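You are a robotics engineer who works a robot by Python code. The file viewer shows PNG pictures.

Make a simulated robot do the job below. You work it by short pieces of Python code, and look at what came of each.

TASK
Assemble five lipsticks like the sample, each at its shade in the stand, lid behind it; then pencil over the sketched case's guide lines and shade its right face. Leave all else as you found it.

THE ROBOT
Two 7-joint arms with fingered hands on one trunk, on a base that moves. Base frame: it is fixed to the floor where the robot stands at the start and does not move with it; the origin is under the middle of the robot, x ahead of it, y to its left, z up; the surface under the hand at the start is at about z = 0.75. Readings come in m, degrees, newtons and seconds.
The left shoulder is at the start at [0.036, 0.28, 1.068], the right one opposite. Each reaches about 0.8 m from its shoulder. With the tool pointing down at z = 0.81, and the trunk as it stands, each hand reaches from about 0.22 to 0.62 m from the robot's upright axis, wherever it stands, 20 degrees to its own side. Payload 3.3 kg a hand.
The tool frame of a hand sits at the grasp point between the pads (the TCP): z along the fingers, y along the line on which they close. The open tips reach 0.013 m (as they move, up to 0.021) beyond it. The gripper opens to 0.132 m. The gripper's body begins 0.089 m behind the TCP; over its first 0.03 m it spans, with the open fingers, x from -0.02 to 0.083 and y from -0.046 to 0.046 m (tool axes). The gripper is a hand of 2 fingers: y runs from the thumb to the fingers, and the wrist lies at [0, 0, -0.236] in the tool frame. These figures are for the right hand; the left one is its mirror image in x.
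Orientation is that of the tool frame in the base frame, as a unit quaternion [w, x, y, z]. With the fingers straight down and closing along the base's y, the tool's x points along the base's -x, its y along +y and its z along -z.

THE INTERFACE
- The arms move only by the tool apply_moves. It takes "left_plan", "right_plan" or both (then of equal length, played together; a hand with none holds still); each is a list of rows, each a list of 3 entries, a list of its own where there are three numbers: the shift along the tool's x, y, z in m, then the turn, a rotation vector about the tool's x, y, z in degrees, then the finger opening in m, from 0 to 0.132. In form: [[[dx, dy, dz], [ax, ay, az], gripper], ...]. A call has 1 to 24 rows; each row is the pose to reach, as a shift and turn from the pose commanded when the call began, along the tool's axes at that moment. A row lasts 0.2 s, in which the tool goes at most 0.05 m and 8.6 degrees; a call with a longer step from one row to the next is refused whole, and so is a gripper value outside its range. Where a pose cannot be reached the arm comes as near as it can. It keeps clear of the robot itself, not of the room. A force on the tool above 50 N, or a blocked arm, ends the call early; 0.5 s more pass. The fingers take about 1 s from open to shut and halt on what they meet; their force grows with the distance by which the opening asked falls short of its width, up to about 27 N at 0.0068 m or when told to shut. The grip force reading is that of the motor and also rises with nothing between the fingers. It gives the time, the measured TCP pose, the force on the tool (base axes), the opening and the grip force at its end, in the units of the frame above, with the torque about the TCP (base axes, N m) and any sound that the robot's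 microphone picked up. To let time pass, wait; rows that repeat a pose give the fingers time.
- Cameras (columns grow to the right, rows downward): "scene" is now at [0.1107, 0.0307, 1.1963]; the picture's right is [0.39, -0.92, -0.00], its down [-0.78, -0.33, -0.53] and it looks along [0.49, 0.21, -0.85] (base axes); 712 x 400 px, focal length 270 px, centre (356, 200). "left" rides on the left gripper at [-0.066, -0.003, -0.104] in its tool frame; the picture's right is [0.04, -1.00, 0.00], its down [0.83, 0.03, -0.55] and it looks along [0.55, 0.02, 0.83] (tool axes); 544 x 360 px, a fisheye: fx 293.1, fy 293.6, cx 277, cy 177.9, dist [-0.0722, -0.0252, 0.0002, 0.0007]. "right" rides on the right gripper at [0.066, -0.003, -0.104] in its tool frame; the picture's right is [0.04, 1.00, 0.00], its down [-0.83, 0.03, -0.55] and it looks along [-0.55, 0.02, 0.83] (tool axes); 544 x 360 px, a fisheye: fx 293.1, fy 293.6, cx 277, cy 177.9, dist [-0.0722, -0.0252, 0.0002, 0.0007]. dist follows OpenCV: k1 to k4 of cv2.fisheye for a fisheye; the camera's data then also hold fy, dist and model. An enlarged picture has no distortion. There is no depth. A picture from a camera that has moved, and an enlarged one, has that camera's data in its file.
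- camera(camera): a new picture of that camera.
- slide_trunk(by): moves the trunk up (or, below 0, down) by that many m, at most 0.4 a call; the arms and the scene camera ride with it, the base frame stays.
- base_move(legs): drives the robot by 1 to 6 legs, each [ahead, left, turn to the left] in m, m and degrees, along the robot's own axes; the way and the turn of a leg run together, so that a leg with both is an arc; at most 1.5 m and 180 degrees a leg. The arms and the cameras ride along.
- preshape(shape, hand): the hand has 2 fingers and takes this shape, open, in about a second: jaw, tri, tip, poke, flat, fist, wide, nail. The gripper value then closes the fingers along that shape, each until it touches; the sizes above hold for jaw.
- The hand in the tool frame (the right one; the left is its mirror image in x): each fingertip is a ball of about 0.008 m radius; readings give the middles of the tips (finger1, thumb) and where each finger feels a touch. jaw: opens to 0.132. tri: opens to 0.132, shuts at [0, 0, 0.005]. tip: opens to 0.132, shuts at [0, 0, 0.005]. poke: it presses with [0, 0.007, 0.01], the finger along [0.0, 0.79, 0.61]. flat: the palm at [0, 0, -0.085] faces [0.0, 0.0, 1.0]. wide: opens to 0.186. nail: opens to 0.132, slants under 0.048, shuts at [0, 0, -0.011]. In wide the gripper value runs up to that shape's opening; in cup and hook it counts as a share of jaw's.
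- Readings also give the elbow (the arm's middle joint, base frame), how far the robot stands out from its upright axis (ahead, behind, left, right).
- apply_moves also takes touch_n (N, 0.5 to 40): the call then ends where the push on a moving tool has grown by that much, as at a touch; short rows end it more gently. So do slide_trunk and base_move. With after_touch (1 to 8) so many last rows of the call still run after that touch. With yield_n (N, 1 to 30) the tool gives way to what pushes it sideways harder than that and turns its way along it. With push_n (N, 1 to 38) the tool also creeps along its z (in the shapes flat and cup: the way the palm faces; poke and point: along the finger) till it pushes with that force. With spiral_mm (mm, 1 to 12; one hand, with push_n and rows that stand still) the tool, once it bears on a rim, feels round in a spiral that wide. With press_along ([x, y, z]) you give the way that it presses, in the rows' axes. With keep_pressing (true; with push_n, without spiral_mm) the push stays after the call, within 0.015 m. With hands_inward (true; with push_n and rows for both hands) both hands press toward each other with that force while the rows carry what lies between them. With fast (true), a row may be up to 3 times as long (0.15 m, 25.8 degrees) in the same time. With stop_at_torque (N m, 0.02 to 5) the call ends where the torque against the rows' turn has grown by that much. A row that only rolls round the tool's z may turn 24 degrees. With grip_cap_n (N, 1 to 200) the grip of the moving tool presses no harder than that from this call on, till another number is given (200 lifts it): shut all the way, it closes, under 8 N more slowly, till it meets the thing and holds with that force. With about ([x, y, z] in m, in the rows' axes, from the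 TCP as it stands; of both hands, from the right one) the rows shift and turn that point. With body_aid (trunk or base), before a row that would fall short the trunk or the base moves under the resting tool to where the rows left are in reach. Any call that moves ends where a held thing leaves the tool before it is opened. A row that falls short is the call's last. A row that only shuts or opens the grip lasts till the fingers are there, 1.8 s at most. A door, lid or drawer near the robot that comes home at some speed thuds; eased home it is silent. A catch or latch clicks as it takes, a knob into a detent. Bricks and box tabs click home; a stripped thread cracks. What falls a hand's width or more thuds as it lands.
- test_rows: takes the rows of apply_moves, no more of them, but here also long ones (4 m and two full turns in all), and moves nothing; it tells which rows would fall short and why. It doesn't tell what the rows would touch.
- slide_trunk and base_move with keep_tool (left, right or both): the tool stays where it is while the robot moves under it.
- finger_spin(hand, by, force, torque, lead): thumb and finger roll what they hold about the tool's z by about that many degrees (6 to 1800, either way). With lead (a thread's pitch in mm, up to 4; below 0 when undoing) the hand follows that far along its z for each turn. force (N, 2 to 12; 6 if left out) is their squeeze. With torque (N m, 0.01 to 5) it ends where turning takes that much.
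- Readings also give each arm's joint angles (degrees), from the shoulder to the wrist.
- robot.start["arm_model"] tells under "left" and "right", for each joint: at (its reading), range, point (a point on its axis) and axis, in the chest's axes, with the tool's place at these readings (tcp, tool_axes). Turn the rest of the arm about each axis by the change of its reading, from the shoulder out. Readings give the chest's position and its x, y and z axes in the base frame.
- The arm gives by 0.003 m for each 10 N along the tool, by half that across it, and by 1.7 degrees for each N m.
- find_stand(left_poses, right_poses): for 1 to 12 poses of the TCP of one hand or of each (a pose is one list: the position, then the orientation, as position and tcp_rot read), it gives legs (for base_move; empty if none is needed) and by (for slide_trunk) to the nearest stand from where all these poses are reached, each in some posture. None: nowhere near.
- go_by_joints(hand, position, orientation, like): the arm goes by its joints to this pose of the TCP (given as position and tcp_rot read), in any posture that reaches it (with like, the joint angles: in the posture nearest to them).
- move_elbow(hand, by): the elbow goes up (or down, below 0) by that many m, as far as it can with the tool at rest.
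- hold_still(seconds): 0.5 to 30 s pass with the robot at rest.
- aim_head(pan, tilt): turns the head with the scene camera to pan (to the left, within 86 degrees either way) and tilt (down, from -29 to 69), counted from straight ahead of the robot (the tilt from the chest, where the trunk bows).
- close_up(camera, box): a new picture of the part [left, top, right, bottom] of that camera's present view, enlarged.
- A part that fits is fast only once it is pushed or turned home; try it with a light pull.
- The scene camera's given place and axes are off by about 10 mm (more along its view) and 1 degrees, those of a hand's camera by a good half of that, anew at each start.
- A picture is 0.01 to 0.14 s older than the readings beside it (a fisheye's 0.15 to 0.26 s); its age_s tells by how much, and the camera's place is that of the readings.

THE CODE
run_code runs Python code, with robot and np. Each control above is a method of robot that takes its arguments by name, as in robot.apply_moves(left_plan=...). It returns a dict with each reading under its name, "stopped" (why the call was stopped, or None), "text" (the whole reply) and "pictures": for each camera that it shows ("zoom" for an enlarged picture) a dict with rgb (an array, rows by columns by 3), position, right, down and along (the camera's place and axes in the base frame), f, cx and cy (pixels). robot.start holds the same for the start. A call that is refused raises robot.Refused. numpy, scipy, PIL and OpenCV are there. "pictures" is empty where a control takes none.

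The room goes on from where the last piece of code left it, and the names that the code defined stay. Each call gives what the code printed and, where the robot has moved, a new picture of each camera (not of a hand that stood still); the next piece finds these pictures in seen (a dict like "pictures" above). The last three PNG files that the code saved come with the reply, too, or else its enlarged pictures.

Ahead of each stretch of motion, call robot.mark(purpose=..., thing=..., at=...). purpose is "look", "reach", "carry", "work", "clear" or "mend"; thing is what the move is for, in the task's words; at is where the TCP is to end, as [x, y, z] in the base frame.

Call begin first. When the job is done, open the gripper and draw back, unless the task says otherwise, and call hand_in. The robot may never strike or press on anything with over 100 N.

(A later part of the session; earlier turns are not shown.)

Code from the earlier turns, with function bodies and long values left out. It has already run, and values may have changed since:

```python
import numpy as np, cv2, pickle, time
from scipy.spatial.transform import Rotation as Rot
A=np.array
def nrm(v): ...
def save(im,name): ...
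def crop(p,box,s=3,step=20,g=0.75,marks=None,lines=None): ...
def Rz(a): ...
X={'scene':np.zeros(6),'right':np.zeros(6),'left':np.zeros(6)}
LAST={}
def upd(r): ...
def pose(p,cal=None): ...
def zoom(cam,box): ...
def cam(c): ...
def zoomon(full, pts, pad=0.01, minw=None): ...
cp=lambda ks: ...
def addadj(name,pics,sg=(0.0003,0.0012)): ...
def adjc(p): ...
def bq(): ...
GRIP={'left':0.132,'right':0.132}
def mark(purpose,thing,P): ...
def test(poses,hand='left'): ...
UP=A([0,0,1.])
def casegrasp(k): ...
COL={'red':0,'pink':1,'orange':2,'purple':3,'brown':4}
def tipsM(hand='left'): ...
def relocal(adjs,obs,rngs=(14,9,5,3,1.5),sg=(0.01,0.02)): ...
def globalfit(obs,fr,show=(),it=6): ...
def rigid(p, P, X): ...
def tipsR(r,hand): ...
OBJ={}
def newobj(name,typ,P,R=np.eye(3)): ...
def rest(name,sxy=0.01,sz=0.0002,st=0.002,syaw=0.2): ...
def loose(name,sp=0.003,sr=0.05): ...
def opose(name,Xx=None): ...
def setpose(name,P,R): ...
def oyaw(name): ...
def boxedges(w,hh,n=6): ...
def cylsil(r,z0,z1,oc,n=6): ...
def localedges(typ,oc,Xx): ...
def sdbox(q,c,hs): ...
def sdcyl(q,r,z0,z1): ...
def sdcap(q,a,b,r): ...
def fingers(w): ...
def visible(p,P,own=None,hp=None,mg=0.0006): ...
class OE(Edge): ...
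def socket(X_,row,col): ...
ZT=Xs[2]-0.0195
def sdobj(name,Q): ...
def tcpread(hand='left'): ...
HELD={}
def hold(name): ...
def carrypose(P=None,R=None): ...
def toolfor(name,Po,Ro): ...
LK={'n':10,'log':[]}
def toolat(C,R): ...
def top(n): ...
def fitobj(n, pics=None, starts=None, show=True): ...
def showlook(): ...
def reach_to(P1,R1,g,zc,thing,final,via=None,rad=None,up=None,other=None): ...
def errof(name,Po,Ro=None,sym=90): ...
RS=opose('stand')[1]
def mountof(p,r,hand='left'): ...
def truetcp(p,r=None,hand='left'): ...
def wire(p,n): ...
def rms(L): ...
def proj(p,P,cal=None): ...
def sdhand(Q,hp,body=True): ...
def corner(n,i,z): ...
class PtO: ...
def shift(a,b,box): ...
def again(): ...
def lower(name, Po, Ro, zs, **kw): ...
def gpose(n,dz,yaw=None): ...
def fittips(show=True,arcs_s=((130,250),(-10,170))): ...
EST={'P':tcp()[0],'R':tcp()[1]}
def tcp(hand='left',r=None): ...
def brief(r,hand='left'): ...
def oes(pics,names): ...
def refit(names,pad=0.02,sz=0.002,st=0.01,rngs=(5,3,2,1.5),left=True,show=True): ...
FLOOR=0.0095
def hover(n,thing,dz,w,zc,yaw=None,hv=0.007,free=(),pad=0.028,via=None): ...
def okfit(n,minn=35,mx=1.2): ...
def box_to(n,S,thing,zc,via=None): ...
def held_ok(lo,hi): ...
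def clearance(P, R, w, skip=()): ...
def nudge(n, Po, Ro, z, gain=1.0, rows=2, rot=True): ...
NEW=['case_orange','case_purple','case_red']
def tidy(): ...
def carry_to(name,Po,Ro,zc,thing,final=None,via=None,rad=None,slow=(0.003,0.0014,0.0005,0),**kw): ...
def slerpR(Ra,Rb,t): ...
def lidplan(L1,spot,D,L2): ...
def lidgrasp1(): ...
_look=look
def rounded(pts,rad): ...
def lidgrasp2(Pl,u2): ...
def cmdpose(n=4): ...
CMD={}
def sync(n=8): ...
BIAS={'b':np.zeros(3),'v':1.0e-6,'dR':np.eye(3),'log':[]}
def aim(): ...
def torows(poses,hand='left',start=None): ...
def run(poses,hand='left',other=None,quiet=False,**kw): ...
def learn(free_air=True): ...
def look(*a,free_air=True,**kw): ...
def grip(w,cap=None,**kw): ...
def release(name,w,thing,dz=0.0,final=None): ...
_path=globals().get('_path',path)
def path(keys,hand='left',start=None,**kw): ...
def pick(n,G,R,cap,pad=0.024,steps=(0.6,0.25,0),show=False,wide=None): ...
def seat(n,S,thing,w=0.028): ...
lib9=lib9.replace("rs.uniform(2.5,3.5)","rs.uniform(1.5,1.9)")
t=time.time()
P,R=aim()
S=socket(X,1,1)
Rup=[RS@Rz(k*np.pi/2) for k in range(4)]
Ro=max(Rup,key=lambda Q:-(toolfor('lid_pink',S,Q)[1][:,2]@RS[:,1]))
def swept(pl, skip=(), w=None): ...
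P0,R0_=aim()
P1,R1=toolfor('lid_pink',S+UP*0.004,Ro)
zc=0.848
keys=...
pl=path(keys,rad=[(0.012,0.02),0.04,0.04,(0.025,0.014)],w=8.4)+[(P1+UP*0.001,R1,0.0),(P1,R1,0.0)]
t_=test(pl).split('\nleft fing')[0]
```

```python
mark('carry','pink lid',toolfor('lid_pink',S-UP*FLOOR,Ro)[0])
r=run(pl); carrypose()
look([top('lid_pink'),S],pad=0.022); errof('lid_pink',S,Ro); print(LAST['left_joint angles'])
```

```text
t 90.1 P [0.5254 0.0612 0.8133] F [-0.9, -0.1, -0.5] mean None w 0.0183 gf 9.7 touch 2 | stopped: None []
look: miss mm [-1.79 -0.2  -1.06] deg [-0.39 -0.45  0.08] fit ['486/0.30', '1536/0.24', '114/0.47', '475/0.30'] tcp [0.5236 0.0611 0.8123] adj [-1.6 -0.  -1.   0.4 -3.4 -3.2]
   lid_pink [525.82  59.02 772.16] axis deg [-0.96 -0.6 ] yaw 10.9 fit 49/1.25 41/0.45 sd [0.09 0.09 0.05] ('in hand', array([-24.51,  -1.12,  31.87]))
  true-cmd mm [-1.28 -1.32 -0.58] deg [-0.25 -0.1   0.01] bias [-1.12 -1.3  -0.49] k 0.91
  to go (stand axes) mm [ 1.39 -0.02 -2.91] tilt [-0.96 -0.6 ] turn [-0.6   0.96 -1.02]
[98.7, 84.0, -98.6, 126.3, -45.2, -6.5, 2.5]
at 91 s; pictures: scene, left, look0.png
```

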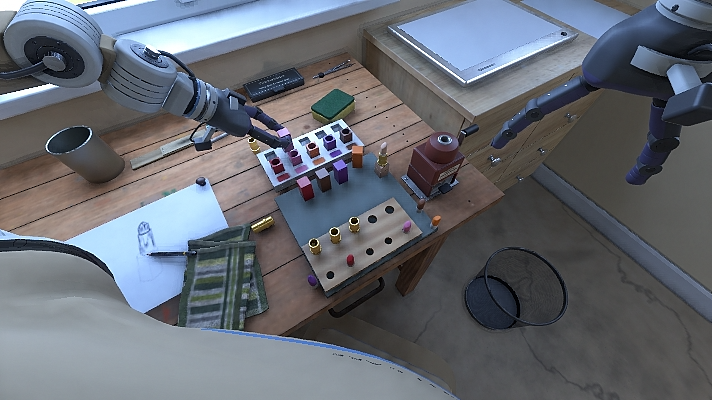

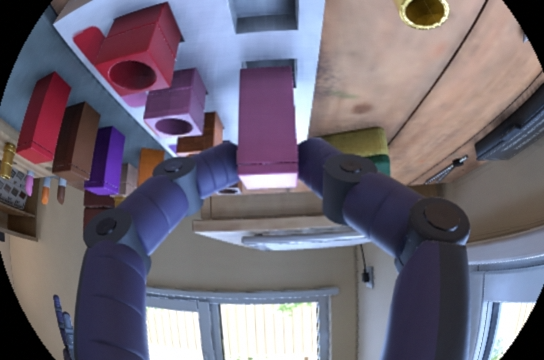

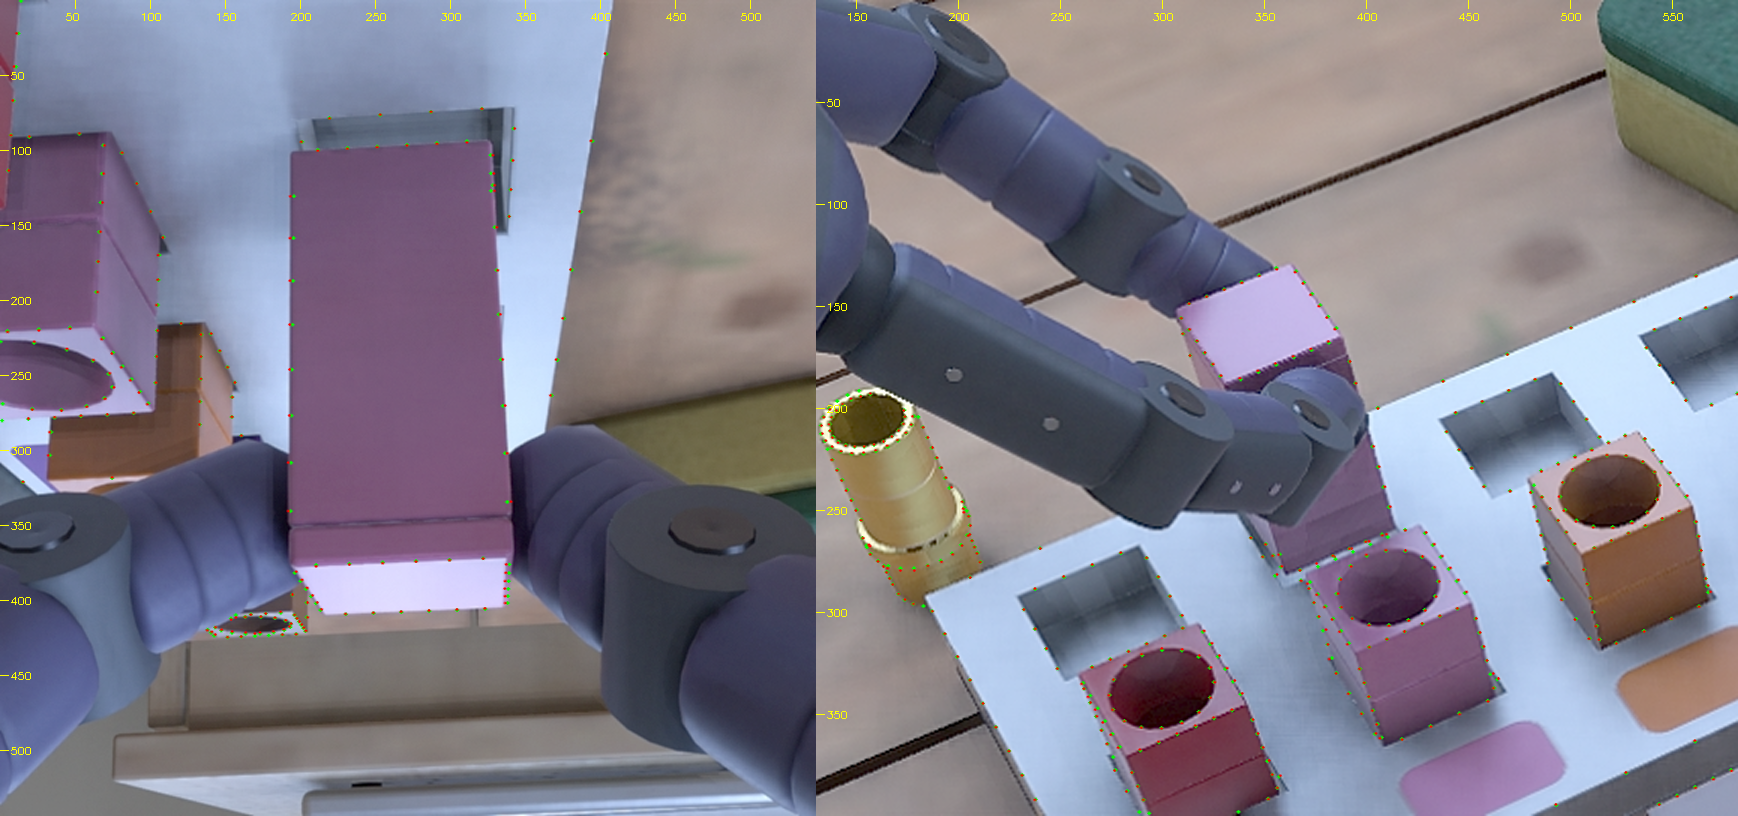

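```python
def seat(n,S,thing,w=0.028,Ro=None,depth=9.6):
    Ro=RS if Ro is None else Ro
    z0=(aim()[0]-toolfor(n,S,Ro)[0])[2]*1000
    zs=[z for z in ([z0-(z0-0.7)*0.5,0.7] if z0>1.5 else [max(z0-0.5,0.3)])]+[-1.0,-3.3,-5.8,1.2-depth,-depth]
    r=lower(n,S,Ro,A(zs)*1e-3,touch_n=4)
    if r['stopped'] and opose(n)[0][2]-S[2]>-0.006: print('NOT IN'); return False
    release(n,w,thing,final=(S-UP*FLOOR,RS)); NEW.append(n); return True
assert seat('lid_pink',S,'pink lid',w=0.026,Ro=Ro,depth=8.5)
G,R=gpose('lid_red',0.0062); P0,R0_=aim()
pl=path([(P0+UP*0.03,R0_,None),(A([*(P0*0.5+G*0.5)[:2],0.85]),slerpR(R0_,R,0.6),None),(A([G[0],G[1],0.84]),R,0.028),(G+UP*0.007,R,0.028)],rad=[(0.014,0.02),0.04,(0.025,0.014)])
print(len(pl),swept(pl,skip=['lid_pink','lid_red']),swept(pl[2:-3]),clearance(G,R,0.028,['lid_red']))
```

```text
t 92.5 P [0.5257 0.0617 0.8009] F [0.3, 0.0, -0.1] mean None w 0.0183 gf 10.2 touch 2 | stopped: None []
  foot z over rim -8.50 mm
t 93.6 P [0.5257 0.0617 0.8009] F [0.5, 0.2, 0.2] mean [-0.21, 0.05, -0.14] w 0.027 gf 0.0 touch 0 | stopped: None []
9 [('case_pink', 'finger', 11.0, 0), ('lid_brown', 'finger', 21.0, 8), ('case_red', 'finger', 24.5, 0), ('case_orange', 'finger', 27.1, 0), ('stand', 'finger', 30.1, 0), ('slvfar', 'finger', 43.5, 0)] [('lid_pink', 'finger', 20.5, 0), ('lid_red', 'finger', 29.7, 3), ('case_pink', 'finger', 33.8, 0), ('lid_brown', 'finger', 36.3, 3), ('case_red', 'finger', 41.7, 0), ('case_orange', 'finger', 44.9, 0)] [('lid_brown', 21.0), ('stand', 26.3), ('case_pink', 36.3)]
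at 94 s; pictures: scene, left
```

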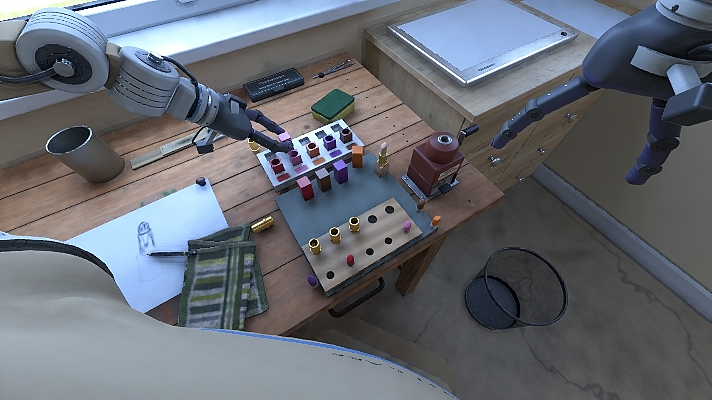

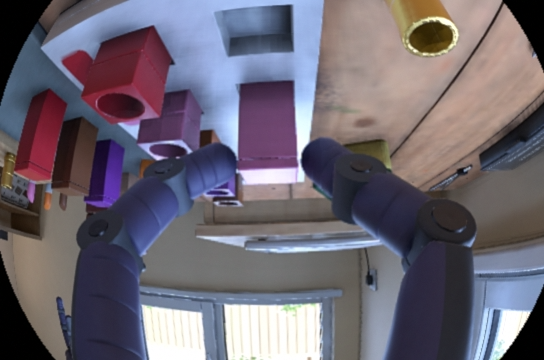

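```python
mark('reach','red lid',G); run(pl)
look([top('lid_red'),opose('lid_red')[0]],free=['lid_red'],pad=0.026,show=False); tidy()
assert okfit('lid_red',30,1.5)
G,R=gpose('lid_red',0.0062); pick('lid_red',G,R,10)
def okfit(n,minn=30,mx=1.6):
    L=[o for o in LK['obs'] if o.obj==n and o.p is LK['tl']]; r=np.concatenate([o.res(X)*o.sig for o in L]+[np.zeros(0)])
    return len(r)>=minn and np.median(np.abs(r))<mx
S=socket(X,1,0); print(box_to('lid_red',S,'red lid',0.86))
print(clearance(*toolfor('lid_red',S-UP*FLOOR,RS),0.026,['lid_red']))
```

```text
t 95.7 P [0.4009 0.0536 0.8072] F [0.5, 0.3, 0.0] mean None w 0.0289 gf 0.1 touch 0 | stopped: None []
look: miss mm [0.46 0.95 0.42] deg [ 0.17 -0.27 -0.06] fit ['755/0.32', '1230/0.24', '8/0.60', '278/0.41'] tcp [0.4014 0.0546 0.8076] adj [-1.7 -0.5 -0.8  2.6 -2.6 -1.6]
   lid_red [400.91  53.85 757.64] axis deg [ 0.02 -0.02] yaw 10.0 fit 48/0.70 39/0.11 sd [0.06 0.04 0.08] 
  true-cmd mm [-0.66 -0.36 -0.08] deg [ 0.04 -0.23 -0.08] bias [-0.8  -0.65 -0.2 ] k 0.69
   case_pink [485.65  52.56 759.75] axis [ 0.   -0.05] yaw 9.7 n 0 med 0.00 sd [2.  2.  0.1]
   lid_pink [527.19  59.24 759.75] axis [0. 0.] yaw 9.8 n 0 med 0.00 sd [2.  2.  0.1]
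t 98.8 P [0.4007 0.0539 0.8006] F [-0.7, 0.3, 0.3] mean None w 0.0199 gf 10.3 touch 2 | stopped: None []
look: miss mm [-0.89 -0.14 -0.4 ] deg [ 0.12 -0.15 -0.06] fit ['651/0.31', '1223/0.24', '8/0.89', '254/0.43'] tcp [0.3998 0.0538 0.8002] adj [-2.9 -0.2 -0.7 -0.4 -2.5 -2.6]
   lid_red [401.47  53.7  758.97] axis deg [-1.9 -0. ] yaw 10.4 fit 56/0.92 32/0.40 sd [0.06 0.05 0.1 ] ('in hand', array([ 0.4 , -1.5 , 41.21]))
  true-cmd mm [-1.7  -0.79 -0.61] deg [ 0.11 -0.3  -0.12] bias [-1.17 -0.7  -0.37] k 0.41
t 101.9 P [0.5201 0.0987 0.8145] F [-0.1, 0.7, -0.4] mean None w 0.0199 gf 9.7 touch 2 | stopped: None []
look: miss mm [-0.11 -0.58  0.07] deg [-0.04 -0.21  0.02] fit ['566/0.28', '1519/0.24', '51/0.48', '427/0.33'] tcp [0.52   0.0981 0.8145] adj [-0.7 -0.6  0.2  0.2 -2.2 -3.3]
   lid_red [520.6   97.9  772.78] axis deg [-0.54  0.05] yaw 9.8 fit 56/0.86 38/0.31 sd [0.05 0.05 0.08] ('in hand', array([ 0.58, -1.69, 41.73]))
  true-cmd mm [-1.29 -1.28 -0.3 ] deg [ 0.03 -0.46 -0.08] bias [-1.23 -1.   -0.34] k 0.51
  to go (stand axes) mm [-0.11  0.78 -3.54] tilt [-0.54  0.05] turn [0.05 0.54 0.03]
True
[('case_red', 4.0), ('slvfar', 14.9), ('stand', 18.2)]
at 102 s; pictures: scene, left, look0.png
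```

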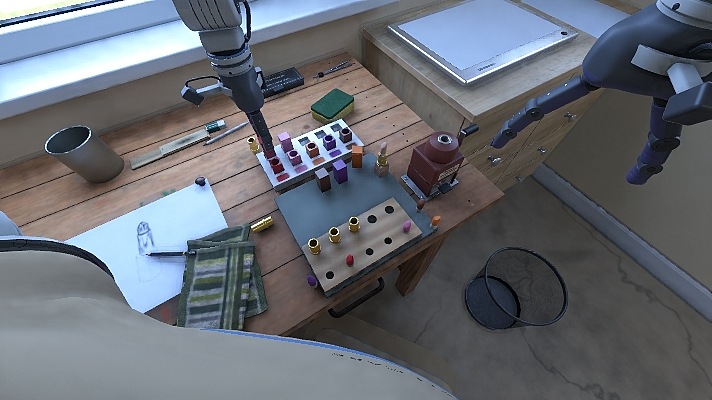

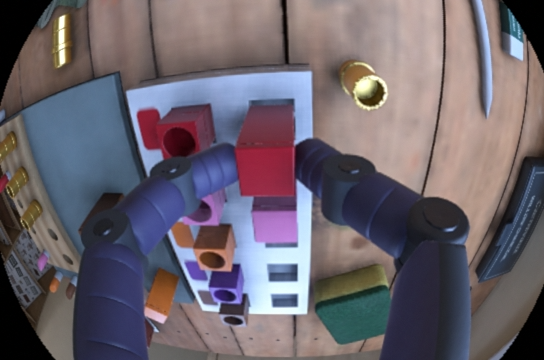

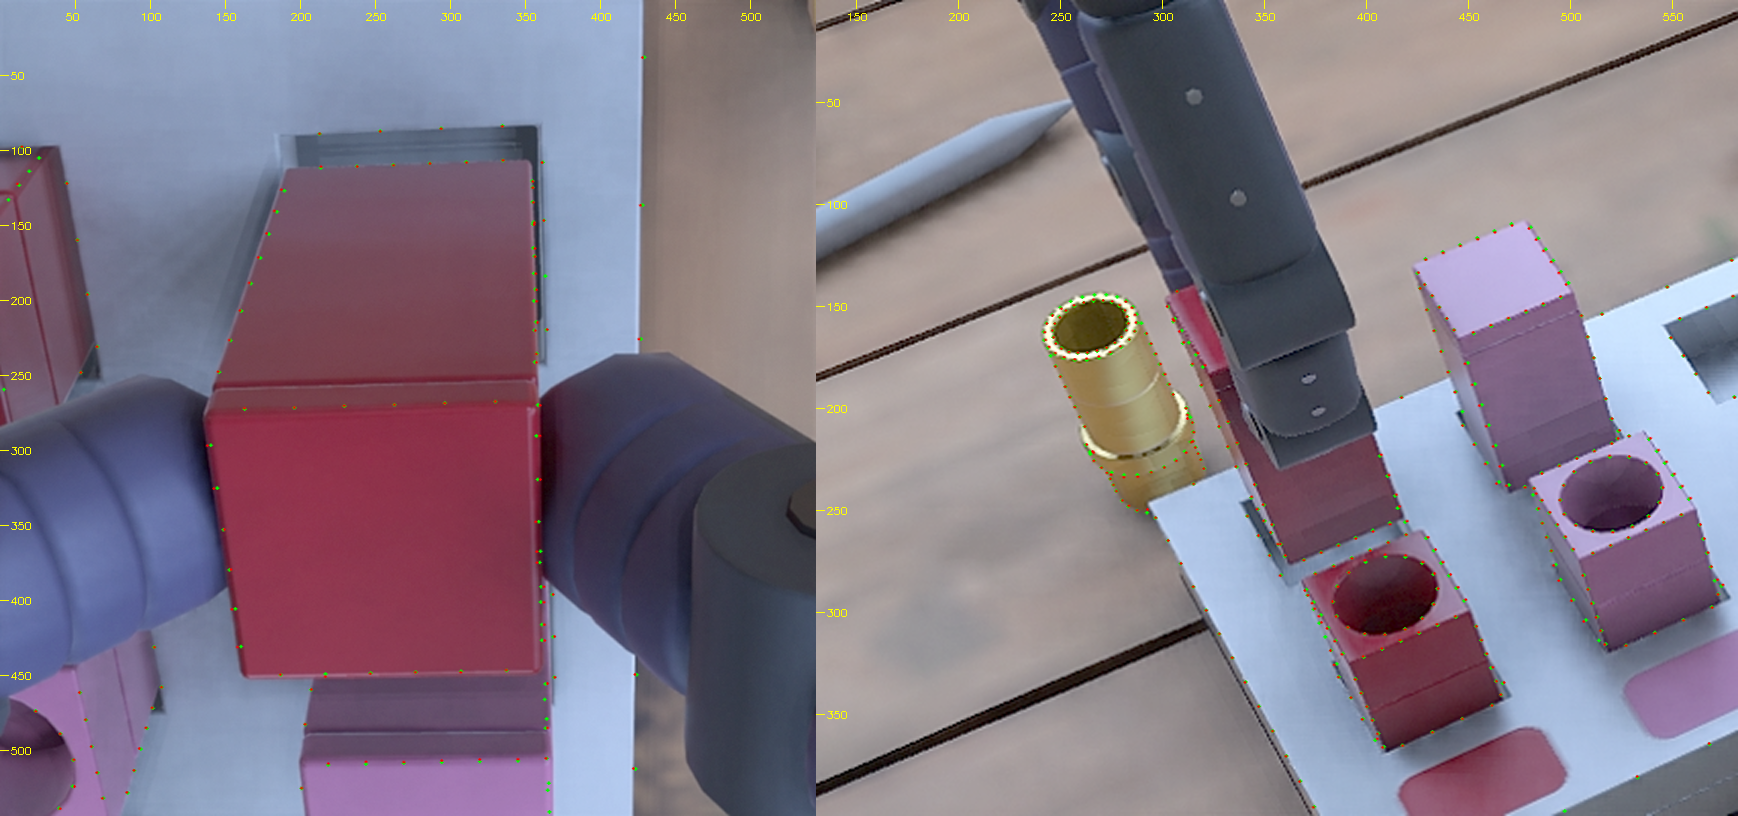

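```python
lib9=lib9.replace("(0.003*np.linalg.norm","(0.002*np.linalg.norm"); i0=lib9.index('def run('); i1=lib9.index('def learn('); exec(lib9[i0:i1])
def lidfetch(k):
    n='lid_'+k; G,R=gpose(n,0.0062); c=clearance(G,R,0.028,[n]); assert c[0][1]>2,c
    G,R=hover(n,k+' lid',0.0062,0.028,0.838,pad=0.026); tidy(); assert okfit(n)
    pick(n,G,R,10); S=socket(X,1,COL[k]); assert box_to(n,S,k+' lid',0.86); return S
tidy()
assert seat('lid_red',S,'red lid',w=0.026,depth=9.2)
S=lidfetch('purple'); assert seat('lid_purple',S,'purple lid',w=0.026,depth=9.2)
S=lidfetch('brown')
```

```text
case_pink [485.64  52.38 759.76] axis [-0.   -0.04] yaw 8.8 n 57 med 0.31 sd [0.13 0.06 0.1 ]
   lid_pink [527.07  59.45 759.74] axis [ 0.09 -0.01] yaw 9.3 n 44 med 0.55 sd [0.17 0.07 0.1 ]
t 104.3 P [0.5201 0.0988 0.8018] F [0.3, 0.5, -0.3] mean None w 0.0199 gf 9.8 touch 2 | stopped: None []
  foot z over rim -9.20 mm
t 105.4 P [0.5201 0.0988 0.8018] F [0.9, 0.4, 0.2] mean [-0.1, -0.14, 0.14] w 0.0269 gf 0.1 touch 0 | stopped: None []
t 107.5 P [ 0.4139 -0.0212  0.8072] F [0.8, -0.5, 0.2] mean None w 0.0286 gf 0.1 touch 0 | stopped: None []
look: miss mm [-0.23 -0.73 -0.23] deg [ 0.01  0.01 -0.18] fit ['540/0.28', '1256/0.28', '32/0.61', '415/0.36'] tcp [ 0.4137 -0.0219  0.807 ] adj [-1.2 -1.4 -1.   4.1 -0.8 -2.8]
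   lid_purple [413.92 -21.04 757.49] axis deg [0.1  0.07] yaw 9.8 fit 47/0.79 48/0.30 sd [0.06 0.05 0.07] 
  true-cmd mm [-1.46 -1.73 -0.57] deg [ 0.05 -0.39 -0.26] bias [-1.34 -1.35 -0.45] k 0.49
  to go [-0.95 -0.3   6.54]
   lid_red [520.49  98.12 759.76] axis [ 0.08 -0.04] yaw 10.2 n 45 med 0.42 sd [0.16 0.07 0.1 ]
t 109.9 P [ 0.4138 -0.0209  0.8004] F [0.6, 0.4, -0.4] mean None w 0.0186 gf 9.9 touch 2 | stopped: None []
look: miss mm [-0.16 -0.15 -0.59] deg [-0.02 -0.02  0.44] fit ['514/0.32', '1232/0.29', '19/0.95', '391/0.36'] tcp [ 0.4136 -0.0211  0.7998] adj [-1.4 -1.1 -1.   1.7 -1.9 -3.2]
   lid_purple [413.19 -20.98 757.79] axis deg [-0.23  0.21] yaw 10.2 fit 50/1.03 46/0.32 sd [0.07 0.05 0.08] ('in hand', array([-0.17,  0.42, 42.05]))
  true-cmd mm [-1.5  -1.51 -1.04] deg [ 0.04 -0.41  0.23] bias [-1.4  -1.4  -0.65] k 0.33
t 112.9 P [ 0.5415 -0.0198  0.8153] F [0.5, 0.1, -0.3] mean None w 0.0181 gf 10.4 touch 2 | stopped: None []
look: miss mm [ 0.3  -0.73  0.16] deg [-0.1   0.14 -0.17] fit ['386/0.36', '1467/0.24', '45/0.58', '421/0.31'] tcp [ 0.5418 -0.0205  0.8155] adj [-1.9  0.2 -0.5  2.8 -3.2 -2. ]
   lid_purple [540.88 -20.51 773.39] axis deg [0.33 0.29] yaw 9.7 fit 51/1.28 44/0.27 sd [0.07 0.05 0.07] ('in hand', array([-0.06,  0.64, 42.07]))
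  true-cmd mm [-1.09 -2.13 -0.49] deg [-0.06 -0.27 -0.08] bias [-1.28 -1.68 -0.59] k 0.38
  to go (stand axes) mm [ 0.16  0.93 -4.14] tilt [0.33 0.29] turn [ 0.29 -0.33  0.19]
t 115.0 P [ 0.5427 -0.0198  0.8116] F [-0.5, 0.4, -0.9] mean None w 0.0178 gf 10.2 touch 2 | stopped: stopped in row 5 (left hand): the force on the tool changed by as much as was asked; the commanded pose now lies on the row's line, as far along as the tool got []
  foot z over rim 0.29 mm
NOT IN
Traceback (most recent call last):
  File "code78", line 9, in <module>
    S=lidfetch('purple'); assert seat('lid_purple',S,'purple lid',w=0.026,depth=9.2)
                                 ~~~~^^^^^^^^^^^^^^^^^^^^^^^^^^^^^^^^^^^^^^^^^^^^^^^
AssertionError
at 115 s; pictures: scene, left, look1.png, look0.png
```

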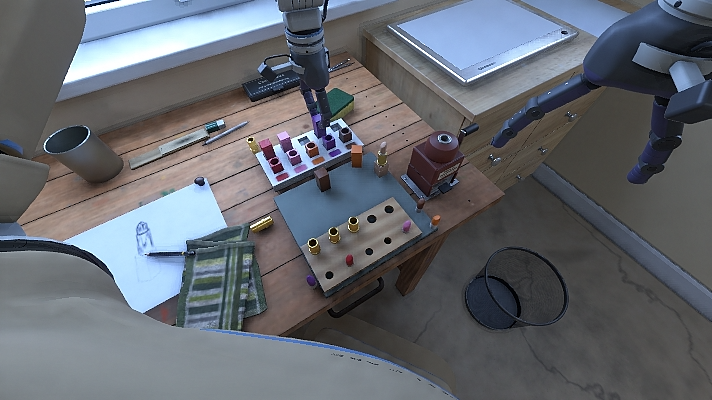

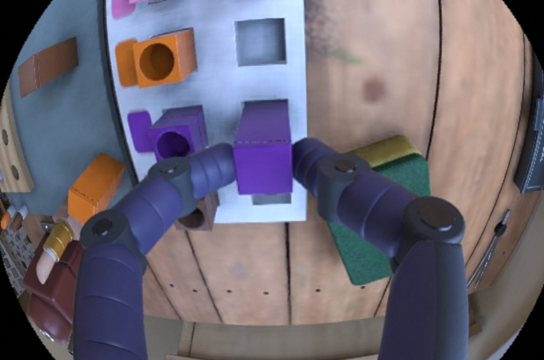

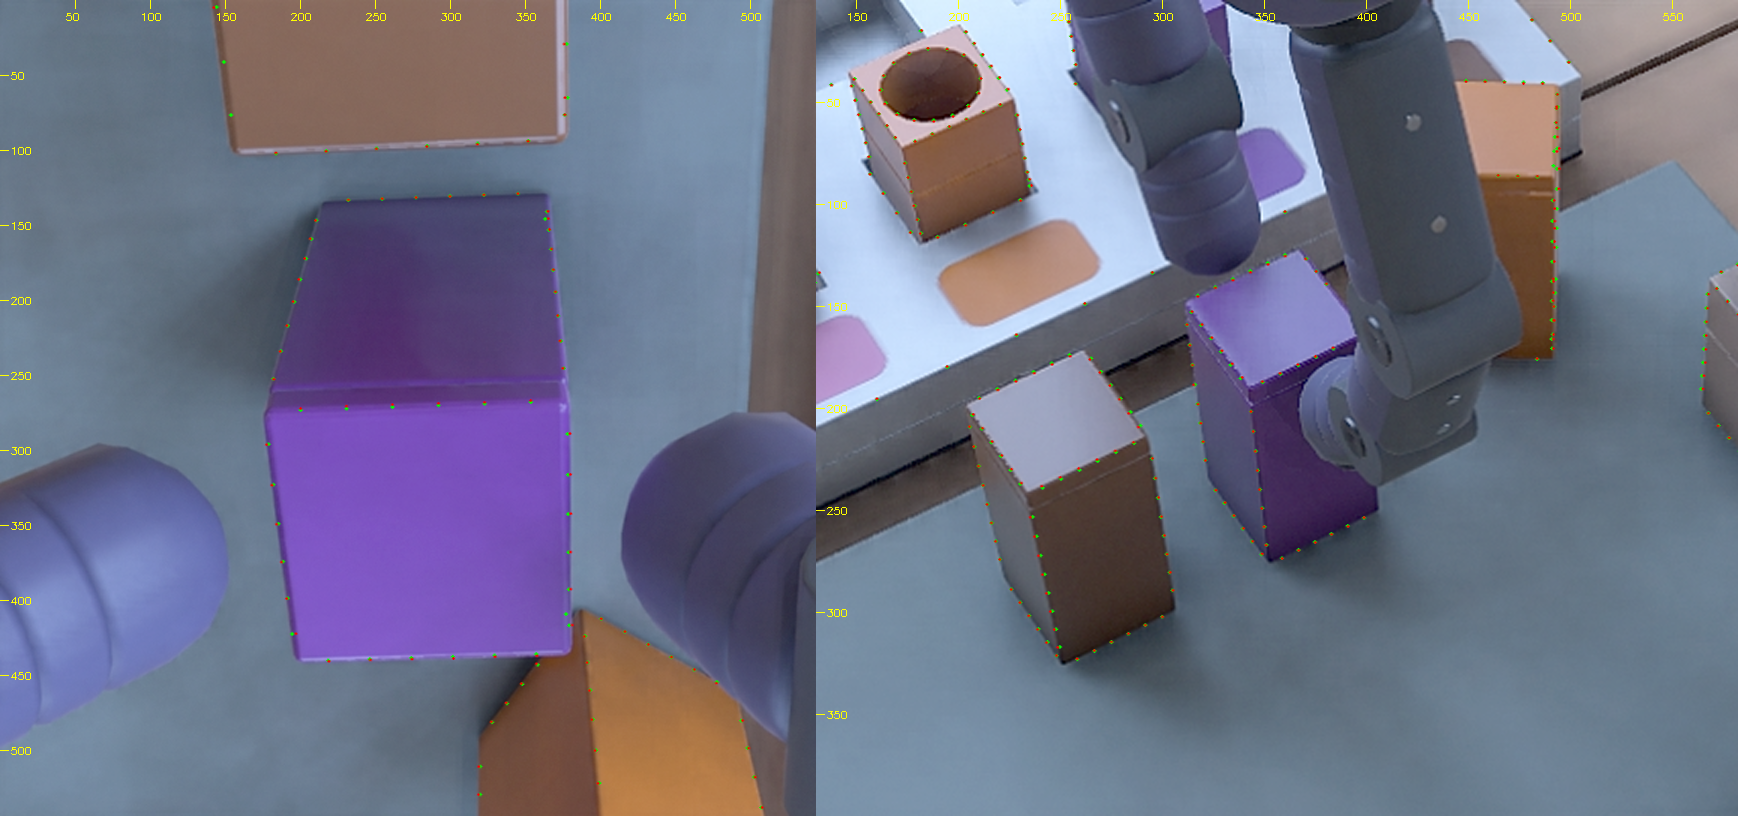

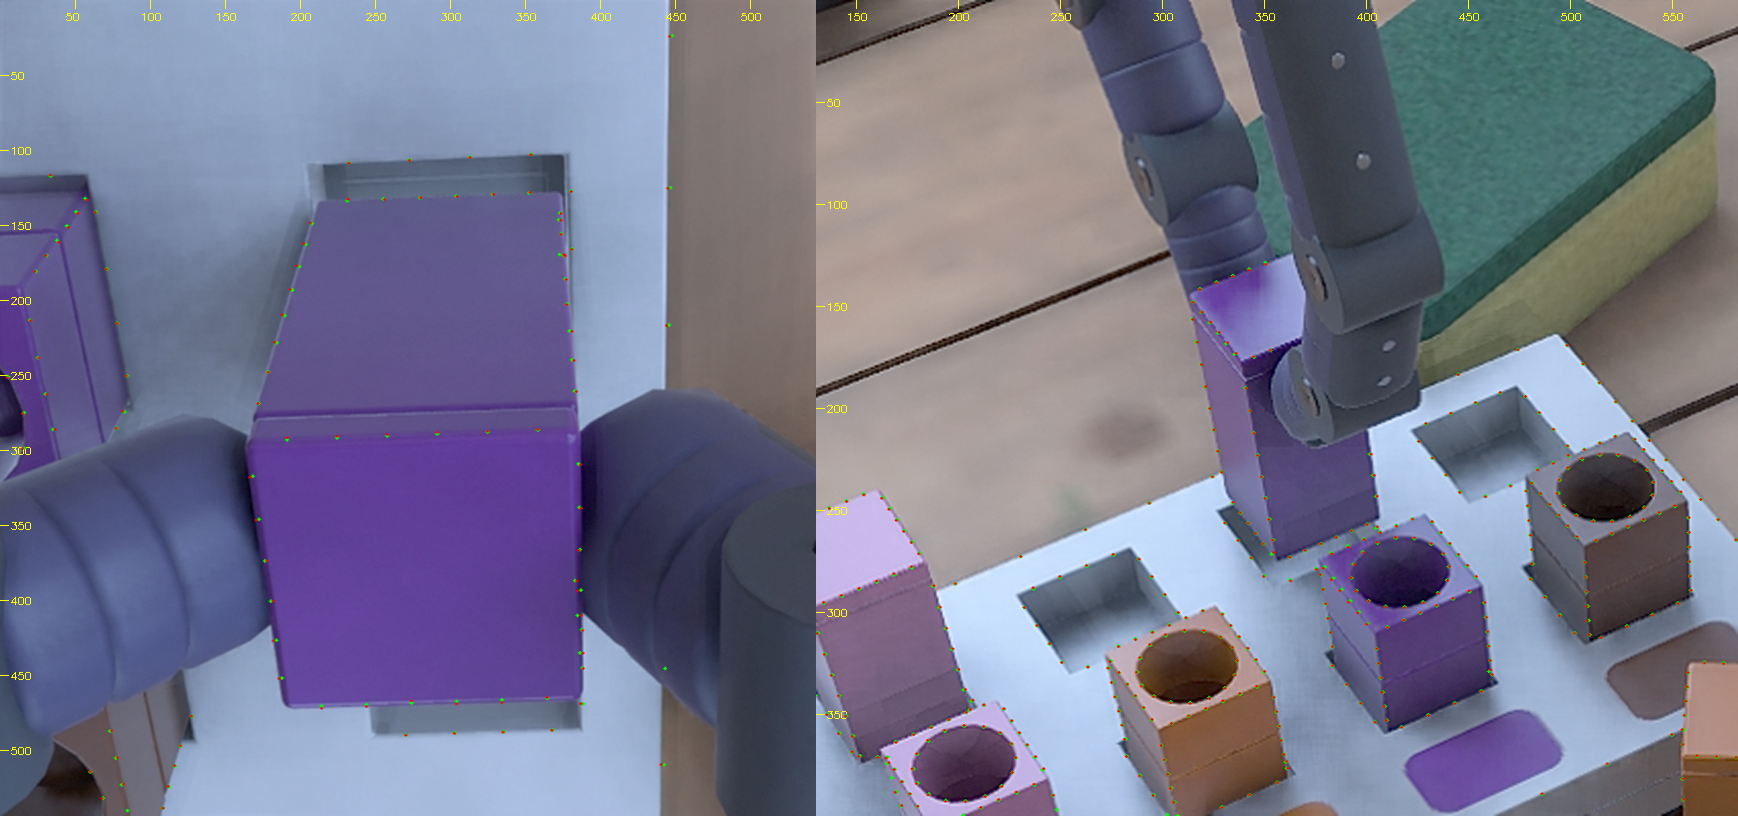

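```python
import os, inspect
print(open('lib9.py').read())
import types
fn=[(k,v.__code__.co_filename,v.__code__.co_firstlineno) for k,v in globals().items() if isinstance(v,types.FunctionType)]
print([ (k,os.path.basename(f)) for k,f,l_ in fn])
```

```text
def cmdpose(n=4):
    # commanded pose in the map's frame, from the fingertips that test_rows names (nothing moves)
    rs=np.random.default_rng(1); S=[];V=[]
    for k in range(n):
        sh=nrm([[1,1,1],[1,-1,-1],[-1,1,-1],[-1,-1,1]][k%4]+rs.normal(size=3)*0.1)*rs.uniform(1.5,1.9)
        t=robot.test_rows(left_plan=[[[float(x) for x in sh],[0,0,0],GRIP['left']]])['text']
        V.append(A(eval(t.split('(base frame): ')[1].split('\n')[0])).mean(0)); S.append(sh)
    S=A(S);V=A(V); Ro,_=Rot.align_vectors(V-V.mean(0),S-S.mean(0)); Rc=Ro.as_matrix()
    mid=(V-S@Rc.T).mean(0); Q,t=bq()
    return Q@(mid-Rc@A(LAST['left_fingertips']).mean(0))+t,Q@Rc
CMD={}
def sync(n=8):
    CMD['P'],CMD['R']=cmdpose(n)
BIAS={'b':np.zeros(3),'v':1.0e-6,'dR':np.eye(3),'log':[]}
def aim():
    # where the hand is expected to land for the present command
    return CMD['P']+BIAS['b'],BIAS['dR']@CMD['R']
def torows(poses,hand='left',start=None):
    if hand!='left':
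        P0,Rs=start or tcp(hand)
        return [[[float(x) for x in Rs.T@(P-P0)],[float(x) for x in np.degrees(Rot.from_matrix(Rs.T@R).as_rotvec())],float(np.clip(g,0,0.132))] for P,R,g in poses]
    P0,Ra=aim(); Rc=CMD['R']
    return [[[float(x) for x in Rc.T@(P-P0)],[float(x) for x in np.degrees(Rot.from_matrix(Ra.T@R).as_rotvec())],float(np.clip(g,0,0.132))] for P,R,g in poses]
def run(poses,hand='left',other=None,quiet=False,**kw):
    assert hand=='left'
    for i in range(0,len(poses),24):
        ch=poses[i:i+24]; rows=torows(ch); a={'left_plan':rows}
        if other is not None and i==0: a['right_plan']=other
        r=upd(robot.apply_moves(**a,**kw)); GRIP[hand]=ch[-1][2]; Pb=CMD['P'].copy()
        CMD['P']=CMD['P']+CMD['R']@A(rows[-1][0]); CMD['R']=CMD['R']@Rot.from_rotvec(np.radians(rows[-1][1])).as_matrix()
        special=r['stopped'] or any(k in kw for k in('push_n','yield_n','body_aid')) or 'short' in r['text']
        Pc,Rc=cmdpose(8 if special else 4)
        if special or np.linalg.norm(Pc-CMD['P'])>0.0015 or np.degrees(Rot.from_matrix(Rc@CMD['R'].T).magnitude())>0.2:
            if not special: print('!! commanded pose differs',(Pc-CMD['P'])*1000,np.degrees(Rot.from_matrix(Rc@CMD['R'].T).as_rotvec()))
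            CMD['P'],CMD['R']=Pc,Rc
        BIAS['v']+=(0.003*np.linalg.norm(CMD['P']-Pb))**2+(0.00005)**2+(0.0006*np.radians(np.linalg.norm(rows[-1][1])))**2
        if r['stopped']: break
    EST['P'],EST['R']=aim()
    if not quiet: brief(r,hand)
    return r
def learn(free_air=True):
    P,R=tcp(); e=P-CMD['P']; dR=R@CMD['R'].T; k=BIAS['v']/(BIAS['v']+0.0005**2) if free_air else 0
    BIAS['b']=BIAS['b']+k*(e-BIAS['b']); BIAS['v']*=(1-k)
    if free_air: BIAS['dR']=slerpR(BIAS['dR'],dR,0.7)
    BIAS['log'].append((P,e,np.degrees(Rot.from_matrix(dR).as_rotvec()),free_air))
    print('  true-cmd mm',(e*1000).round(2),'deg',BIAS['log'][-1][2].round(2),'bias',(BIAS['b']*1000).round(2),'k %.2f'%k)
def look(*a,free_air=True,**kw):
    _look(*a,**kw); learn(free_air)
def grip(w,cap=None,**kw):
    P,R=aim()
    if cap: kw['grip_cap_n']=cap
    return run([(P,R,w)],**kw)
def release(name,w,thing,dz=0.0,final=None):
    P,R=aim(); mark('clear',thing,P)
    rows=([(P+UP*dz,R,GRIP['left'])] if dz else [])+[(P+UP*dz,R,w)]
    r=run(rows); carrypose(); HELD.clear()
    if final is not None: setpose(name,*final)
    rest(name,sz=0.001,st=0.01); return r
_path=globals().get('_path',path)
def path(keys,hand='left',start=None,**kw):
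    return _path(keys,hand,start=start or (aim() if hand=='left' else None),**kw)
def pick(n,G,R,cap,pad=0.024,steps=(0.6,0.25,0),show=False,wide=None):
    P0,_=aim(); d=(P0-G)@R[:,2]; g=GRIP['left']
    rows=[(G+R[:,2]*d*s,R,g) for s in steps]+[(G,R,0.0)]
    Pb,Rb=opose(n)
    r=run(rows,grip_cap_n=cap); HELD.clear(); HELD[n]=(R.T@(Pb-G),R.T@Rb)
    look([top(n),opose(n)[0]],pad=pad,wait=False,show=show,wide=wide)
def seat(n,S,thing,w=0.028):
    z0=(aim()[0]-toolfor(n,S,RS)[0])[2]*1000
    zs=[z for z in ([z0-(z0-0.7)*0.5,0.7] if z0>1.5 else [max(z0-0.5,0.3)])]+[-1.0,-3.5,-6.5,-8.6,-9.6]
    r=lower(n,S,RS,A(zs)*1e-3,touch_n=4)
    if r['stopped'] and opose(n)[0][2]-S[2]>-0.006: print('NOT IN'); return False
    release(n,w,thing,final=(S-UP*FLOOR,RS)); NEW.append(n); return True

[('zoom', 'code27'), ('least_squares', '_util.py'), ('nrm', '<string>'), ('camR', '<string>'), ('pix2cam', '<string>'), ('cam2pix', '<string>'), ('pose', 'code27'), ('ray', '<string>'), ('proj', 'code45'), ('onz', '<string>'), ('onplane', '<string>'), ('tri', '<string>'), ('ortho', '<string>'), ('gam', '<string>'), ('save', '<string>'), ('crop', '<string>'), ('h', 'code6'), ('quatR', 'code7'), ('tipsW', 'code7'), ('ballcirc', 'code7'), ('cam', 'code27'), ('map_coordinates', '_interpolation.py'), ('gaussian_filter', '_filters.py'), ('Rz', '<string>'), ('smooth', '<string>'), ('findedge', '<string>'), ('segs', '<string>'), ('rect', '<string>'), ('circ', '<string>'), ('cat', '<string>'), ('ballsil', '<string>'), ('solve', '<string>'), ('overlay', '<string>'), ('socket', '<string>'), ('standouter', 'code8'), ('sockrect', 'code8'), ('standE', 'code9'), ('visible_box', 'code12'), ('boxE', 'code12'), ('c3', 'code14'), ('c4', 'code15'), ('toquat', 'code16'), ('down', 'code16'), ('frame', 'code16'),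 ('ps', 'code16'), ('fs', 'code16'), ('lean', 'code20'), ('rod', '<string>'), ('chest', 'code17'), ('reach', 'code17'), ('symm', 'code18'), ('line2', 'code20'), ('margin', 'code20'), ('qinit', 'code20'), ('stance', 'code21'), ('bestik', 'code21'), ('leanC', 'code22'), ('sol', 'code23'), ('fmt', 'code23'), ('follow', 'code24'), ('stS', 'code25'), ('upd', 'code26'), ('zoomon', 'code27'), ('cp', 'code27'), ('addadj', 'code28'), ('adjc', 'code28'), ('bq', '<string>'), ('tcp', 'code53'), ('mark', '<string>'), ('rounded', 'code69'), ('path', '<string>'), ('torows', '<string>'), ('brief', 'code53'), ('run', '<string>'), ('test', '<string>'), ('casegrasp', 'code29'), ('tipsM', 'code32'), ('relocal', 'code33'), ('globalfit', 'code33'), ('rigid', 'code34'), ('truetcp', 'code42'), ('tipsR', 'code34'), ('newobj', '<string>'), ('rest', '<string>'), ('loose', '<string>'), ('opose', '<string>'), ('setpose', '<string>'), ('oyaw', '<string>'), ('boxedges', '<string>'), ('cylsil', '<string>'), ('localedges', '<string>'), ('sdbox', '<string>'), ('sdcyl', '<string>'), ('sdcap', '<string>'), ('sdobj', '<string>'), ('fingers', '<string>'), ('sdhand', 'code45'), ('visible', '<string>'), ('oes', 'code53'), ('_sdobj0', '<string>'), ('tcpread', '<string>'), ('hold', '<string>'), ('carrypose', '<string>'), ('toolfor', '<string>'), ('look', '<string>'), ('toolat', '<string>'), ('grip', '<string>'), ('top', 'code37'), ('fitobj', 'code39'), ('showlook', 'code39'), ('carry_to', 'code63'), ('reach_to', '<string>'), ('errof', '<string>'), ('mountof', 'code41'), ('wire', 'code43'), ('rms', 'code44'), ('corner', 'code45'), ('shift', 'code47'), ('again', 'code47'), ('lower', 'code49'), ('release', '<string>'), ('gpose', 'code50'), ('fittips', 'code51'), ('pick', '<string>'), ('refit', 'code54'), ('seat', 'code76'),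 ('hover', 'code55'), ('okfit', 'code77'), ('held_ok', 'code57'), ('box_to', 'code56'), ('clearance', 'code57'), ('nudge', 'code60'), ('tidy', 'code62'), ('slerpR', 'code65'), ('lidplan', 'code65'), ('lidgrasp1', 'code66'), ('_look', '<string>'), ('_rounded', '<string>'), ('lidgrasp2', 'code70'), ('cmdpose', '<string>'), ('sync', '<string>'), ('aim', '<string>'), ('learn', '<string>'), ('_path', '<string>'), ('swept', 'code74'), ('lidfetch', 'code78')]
at 115 s; pictures: none, as the robot has not moved
```

```python
look([top('lid_purple'),S],pad=0.022,free_air=False); errof('lid_purple',S,RS)
```

```text
look: miss mm [-0.52 -0.66 -0.53] deg [-0.06 -0.23 -0.18] fit ['374/0.35', '1470/0.24', '36/0.49', '423/0.30'] tcp [ 0.5422 -0.0205  0.8111] adj [-1.8 -1.7 -0.9  0.5 -3.8 -2.3]
   lid_purple [541.13 -20.04 768.96] axis deg [ 0.42 -0.36] yaw 9.5 fit 47/1.11 37/0.21 sd [0.08 0.05 0.08] ('in hand', array([-0.41,  1.14, 42.11]))
  true-cmd mm [-1.8  -2.34 -1.11] deg [-0.08 -0.54 -0.2 ] bias [-1.28 -1.68 -0.59] k 0.00
  to go (stand axes) mm [-0.17  0.51  0.28] tilt [ 0.42 -0.36] turn [-0.36 -0.42  0.35]
at 115 s; pictures: scene, look1.png
```

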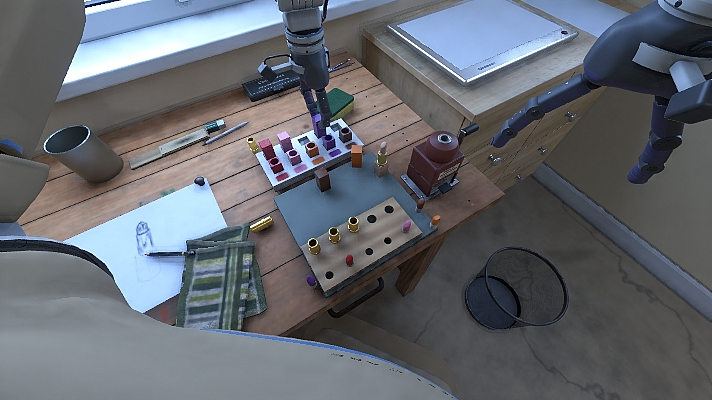

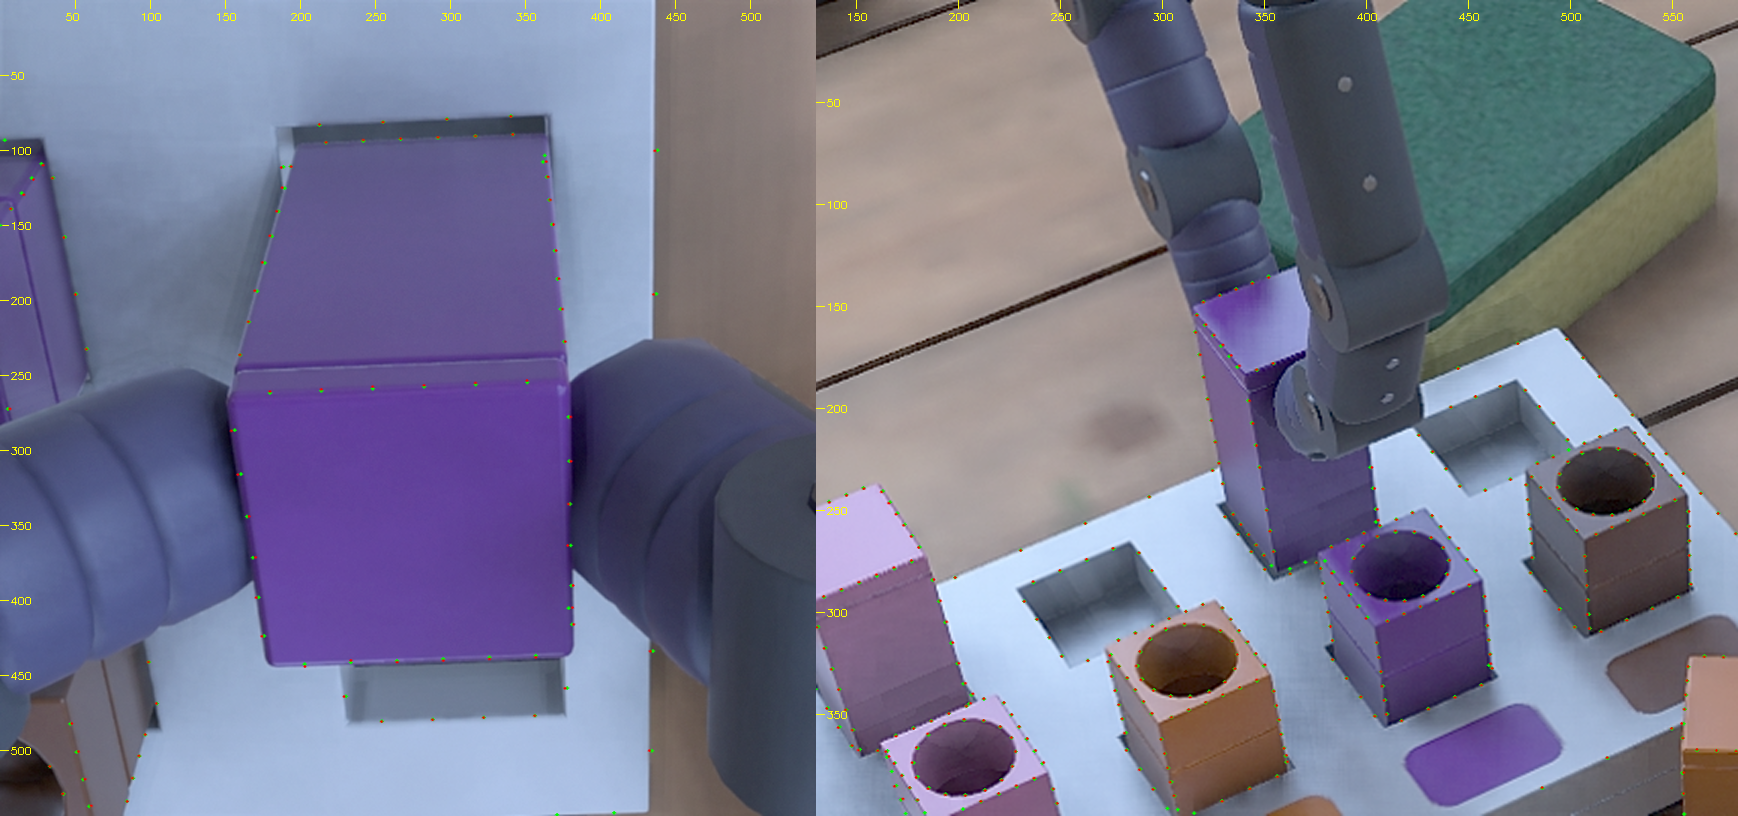

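```python
n='lid_purple'
d=(aim()[0]-tcp()[0]); d[2]=0
S2=S+d
P1,R1=toolfor(n,S2,RS); P0,R0_=aim(); print((P1-P0)*1000)
mark('mend','purple lid',toolfor(n,S-UP*FLOOR,RS)[0])
g=GRIP['left']
rows=[(P0+UP*0.0012,R0_,g),(P1+UP*0.0016,R1,g)]+[(P1+UP*z*1e-3,R1,g) for z in (0.7,-1.0,-3.3,-5.8,-8.0,-9.0)]
r=run(rows,touch_n=4); carrypose(); print((opose(n)[0]-S)*1000)
if not r['stopped'] or opose(n)[0][2]-S[2]<-0.006:
    release(n,0.026,'purple lid',final=(S-UP*FLOOR,RS)); NEW.append(n); print('in')
```

```text
[-0.5626  0.7472 -0.236 ]
t 117.2 P [ 0.5416 -0.0198  0.8114] F [-0.3, -0.4, 1.6] mean None w 0.0178 gf 9.8 touch 2 | stopped: stopped in row 6 (left hand): the force on the tool changed by as much as was asked; the commanded pose now lies on the row's line, as far along as the tool got []
[-0.0264 -0.0551 -0.0049]
at 117 s; pictures: scene
```

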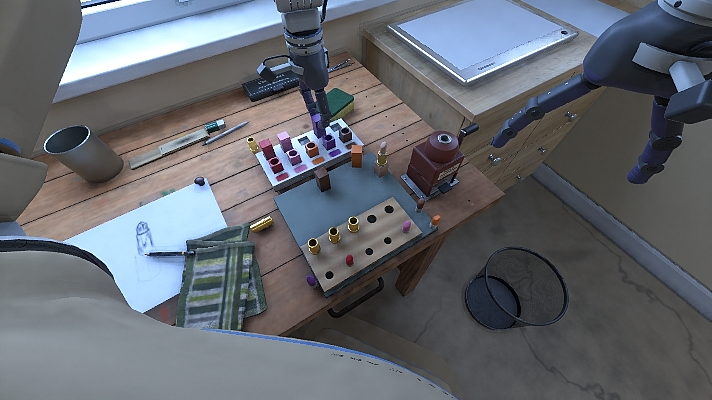

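```python
look([top('lid_purple'),S],pad=0.022,free_air=False,show=False); errof('lid_purple',S,RS)
a=zoomon(LK['FL'],[S],0.016); b=zoomon(LK['FS'],[S],0.012)
save(np.hstack([crop(a,[0,0,a['rgb'].shape[1],a['rgb'].shape[0]],s=1.5,step=100,g=0.7)[:700],crop(b,[0,0,712,400],s=1.75,step=100,g=0.7)[:700]]),'a.png')
print(X['sdim']*1000,X['d_lid']*1000,X['d_case']*1000)
```

```text
look: miss mm [ 0.7   0.9  -0.02] deg [ 0.03 -0.2  -0.01] fit ['364/0.35', '1469/0.26', '40/0.48', '426/0.29'] tcp [ 0.5423 -0.0189  0.8113] adj [-2.1 -1.4 -0.6 -1.3 -2.3 -2.1]
   lid_purple [542.42 -18.19 769.44] axis deg [-1.3  -0.47] yaw 10.0 fit 47/0.70 45/0.36 sd [0.07 0.05 0.08] ('in hand', array([-0.78,  0.33, 41.91]))
  true-cmd mm [-0.58 -0.78 -0.61] deg [-0.   -0.51 -0.03] bias [-1.28 -1.68 -0.59] k 0.00
  to go (stand axes) mm [-1.76 -1.09 -0.19] tilt [-1.3  -0.47] turn [-0.47  1.3  -0.18]
[ 42.0585  39.9936  22.6016  41.0091  58.9327 104.9085] [20.4554 44.9375] [20.6273 31.6929  8.2843]
at 118 s; pictures: scene
```

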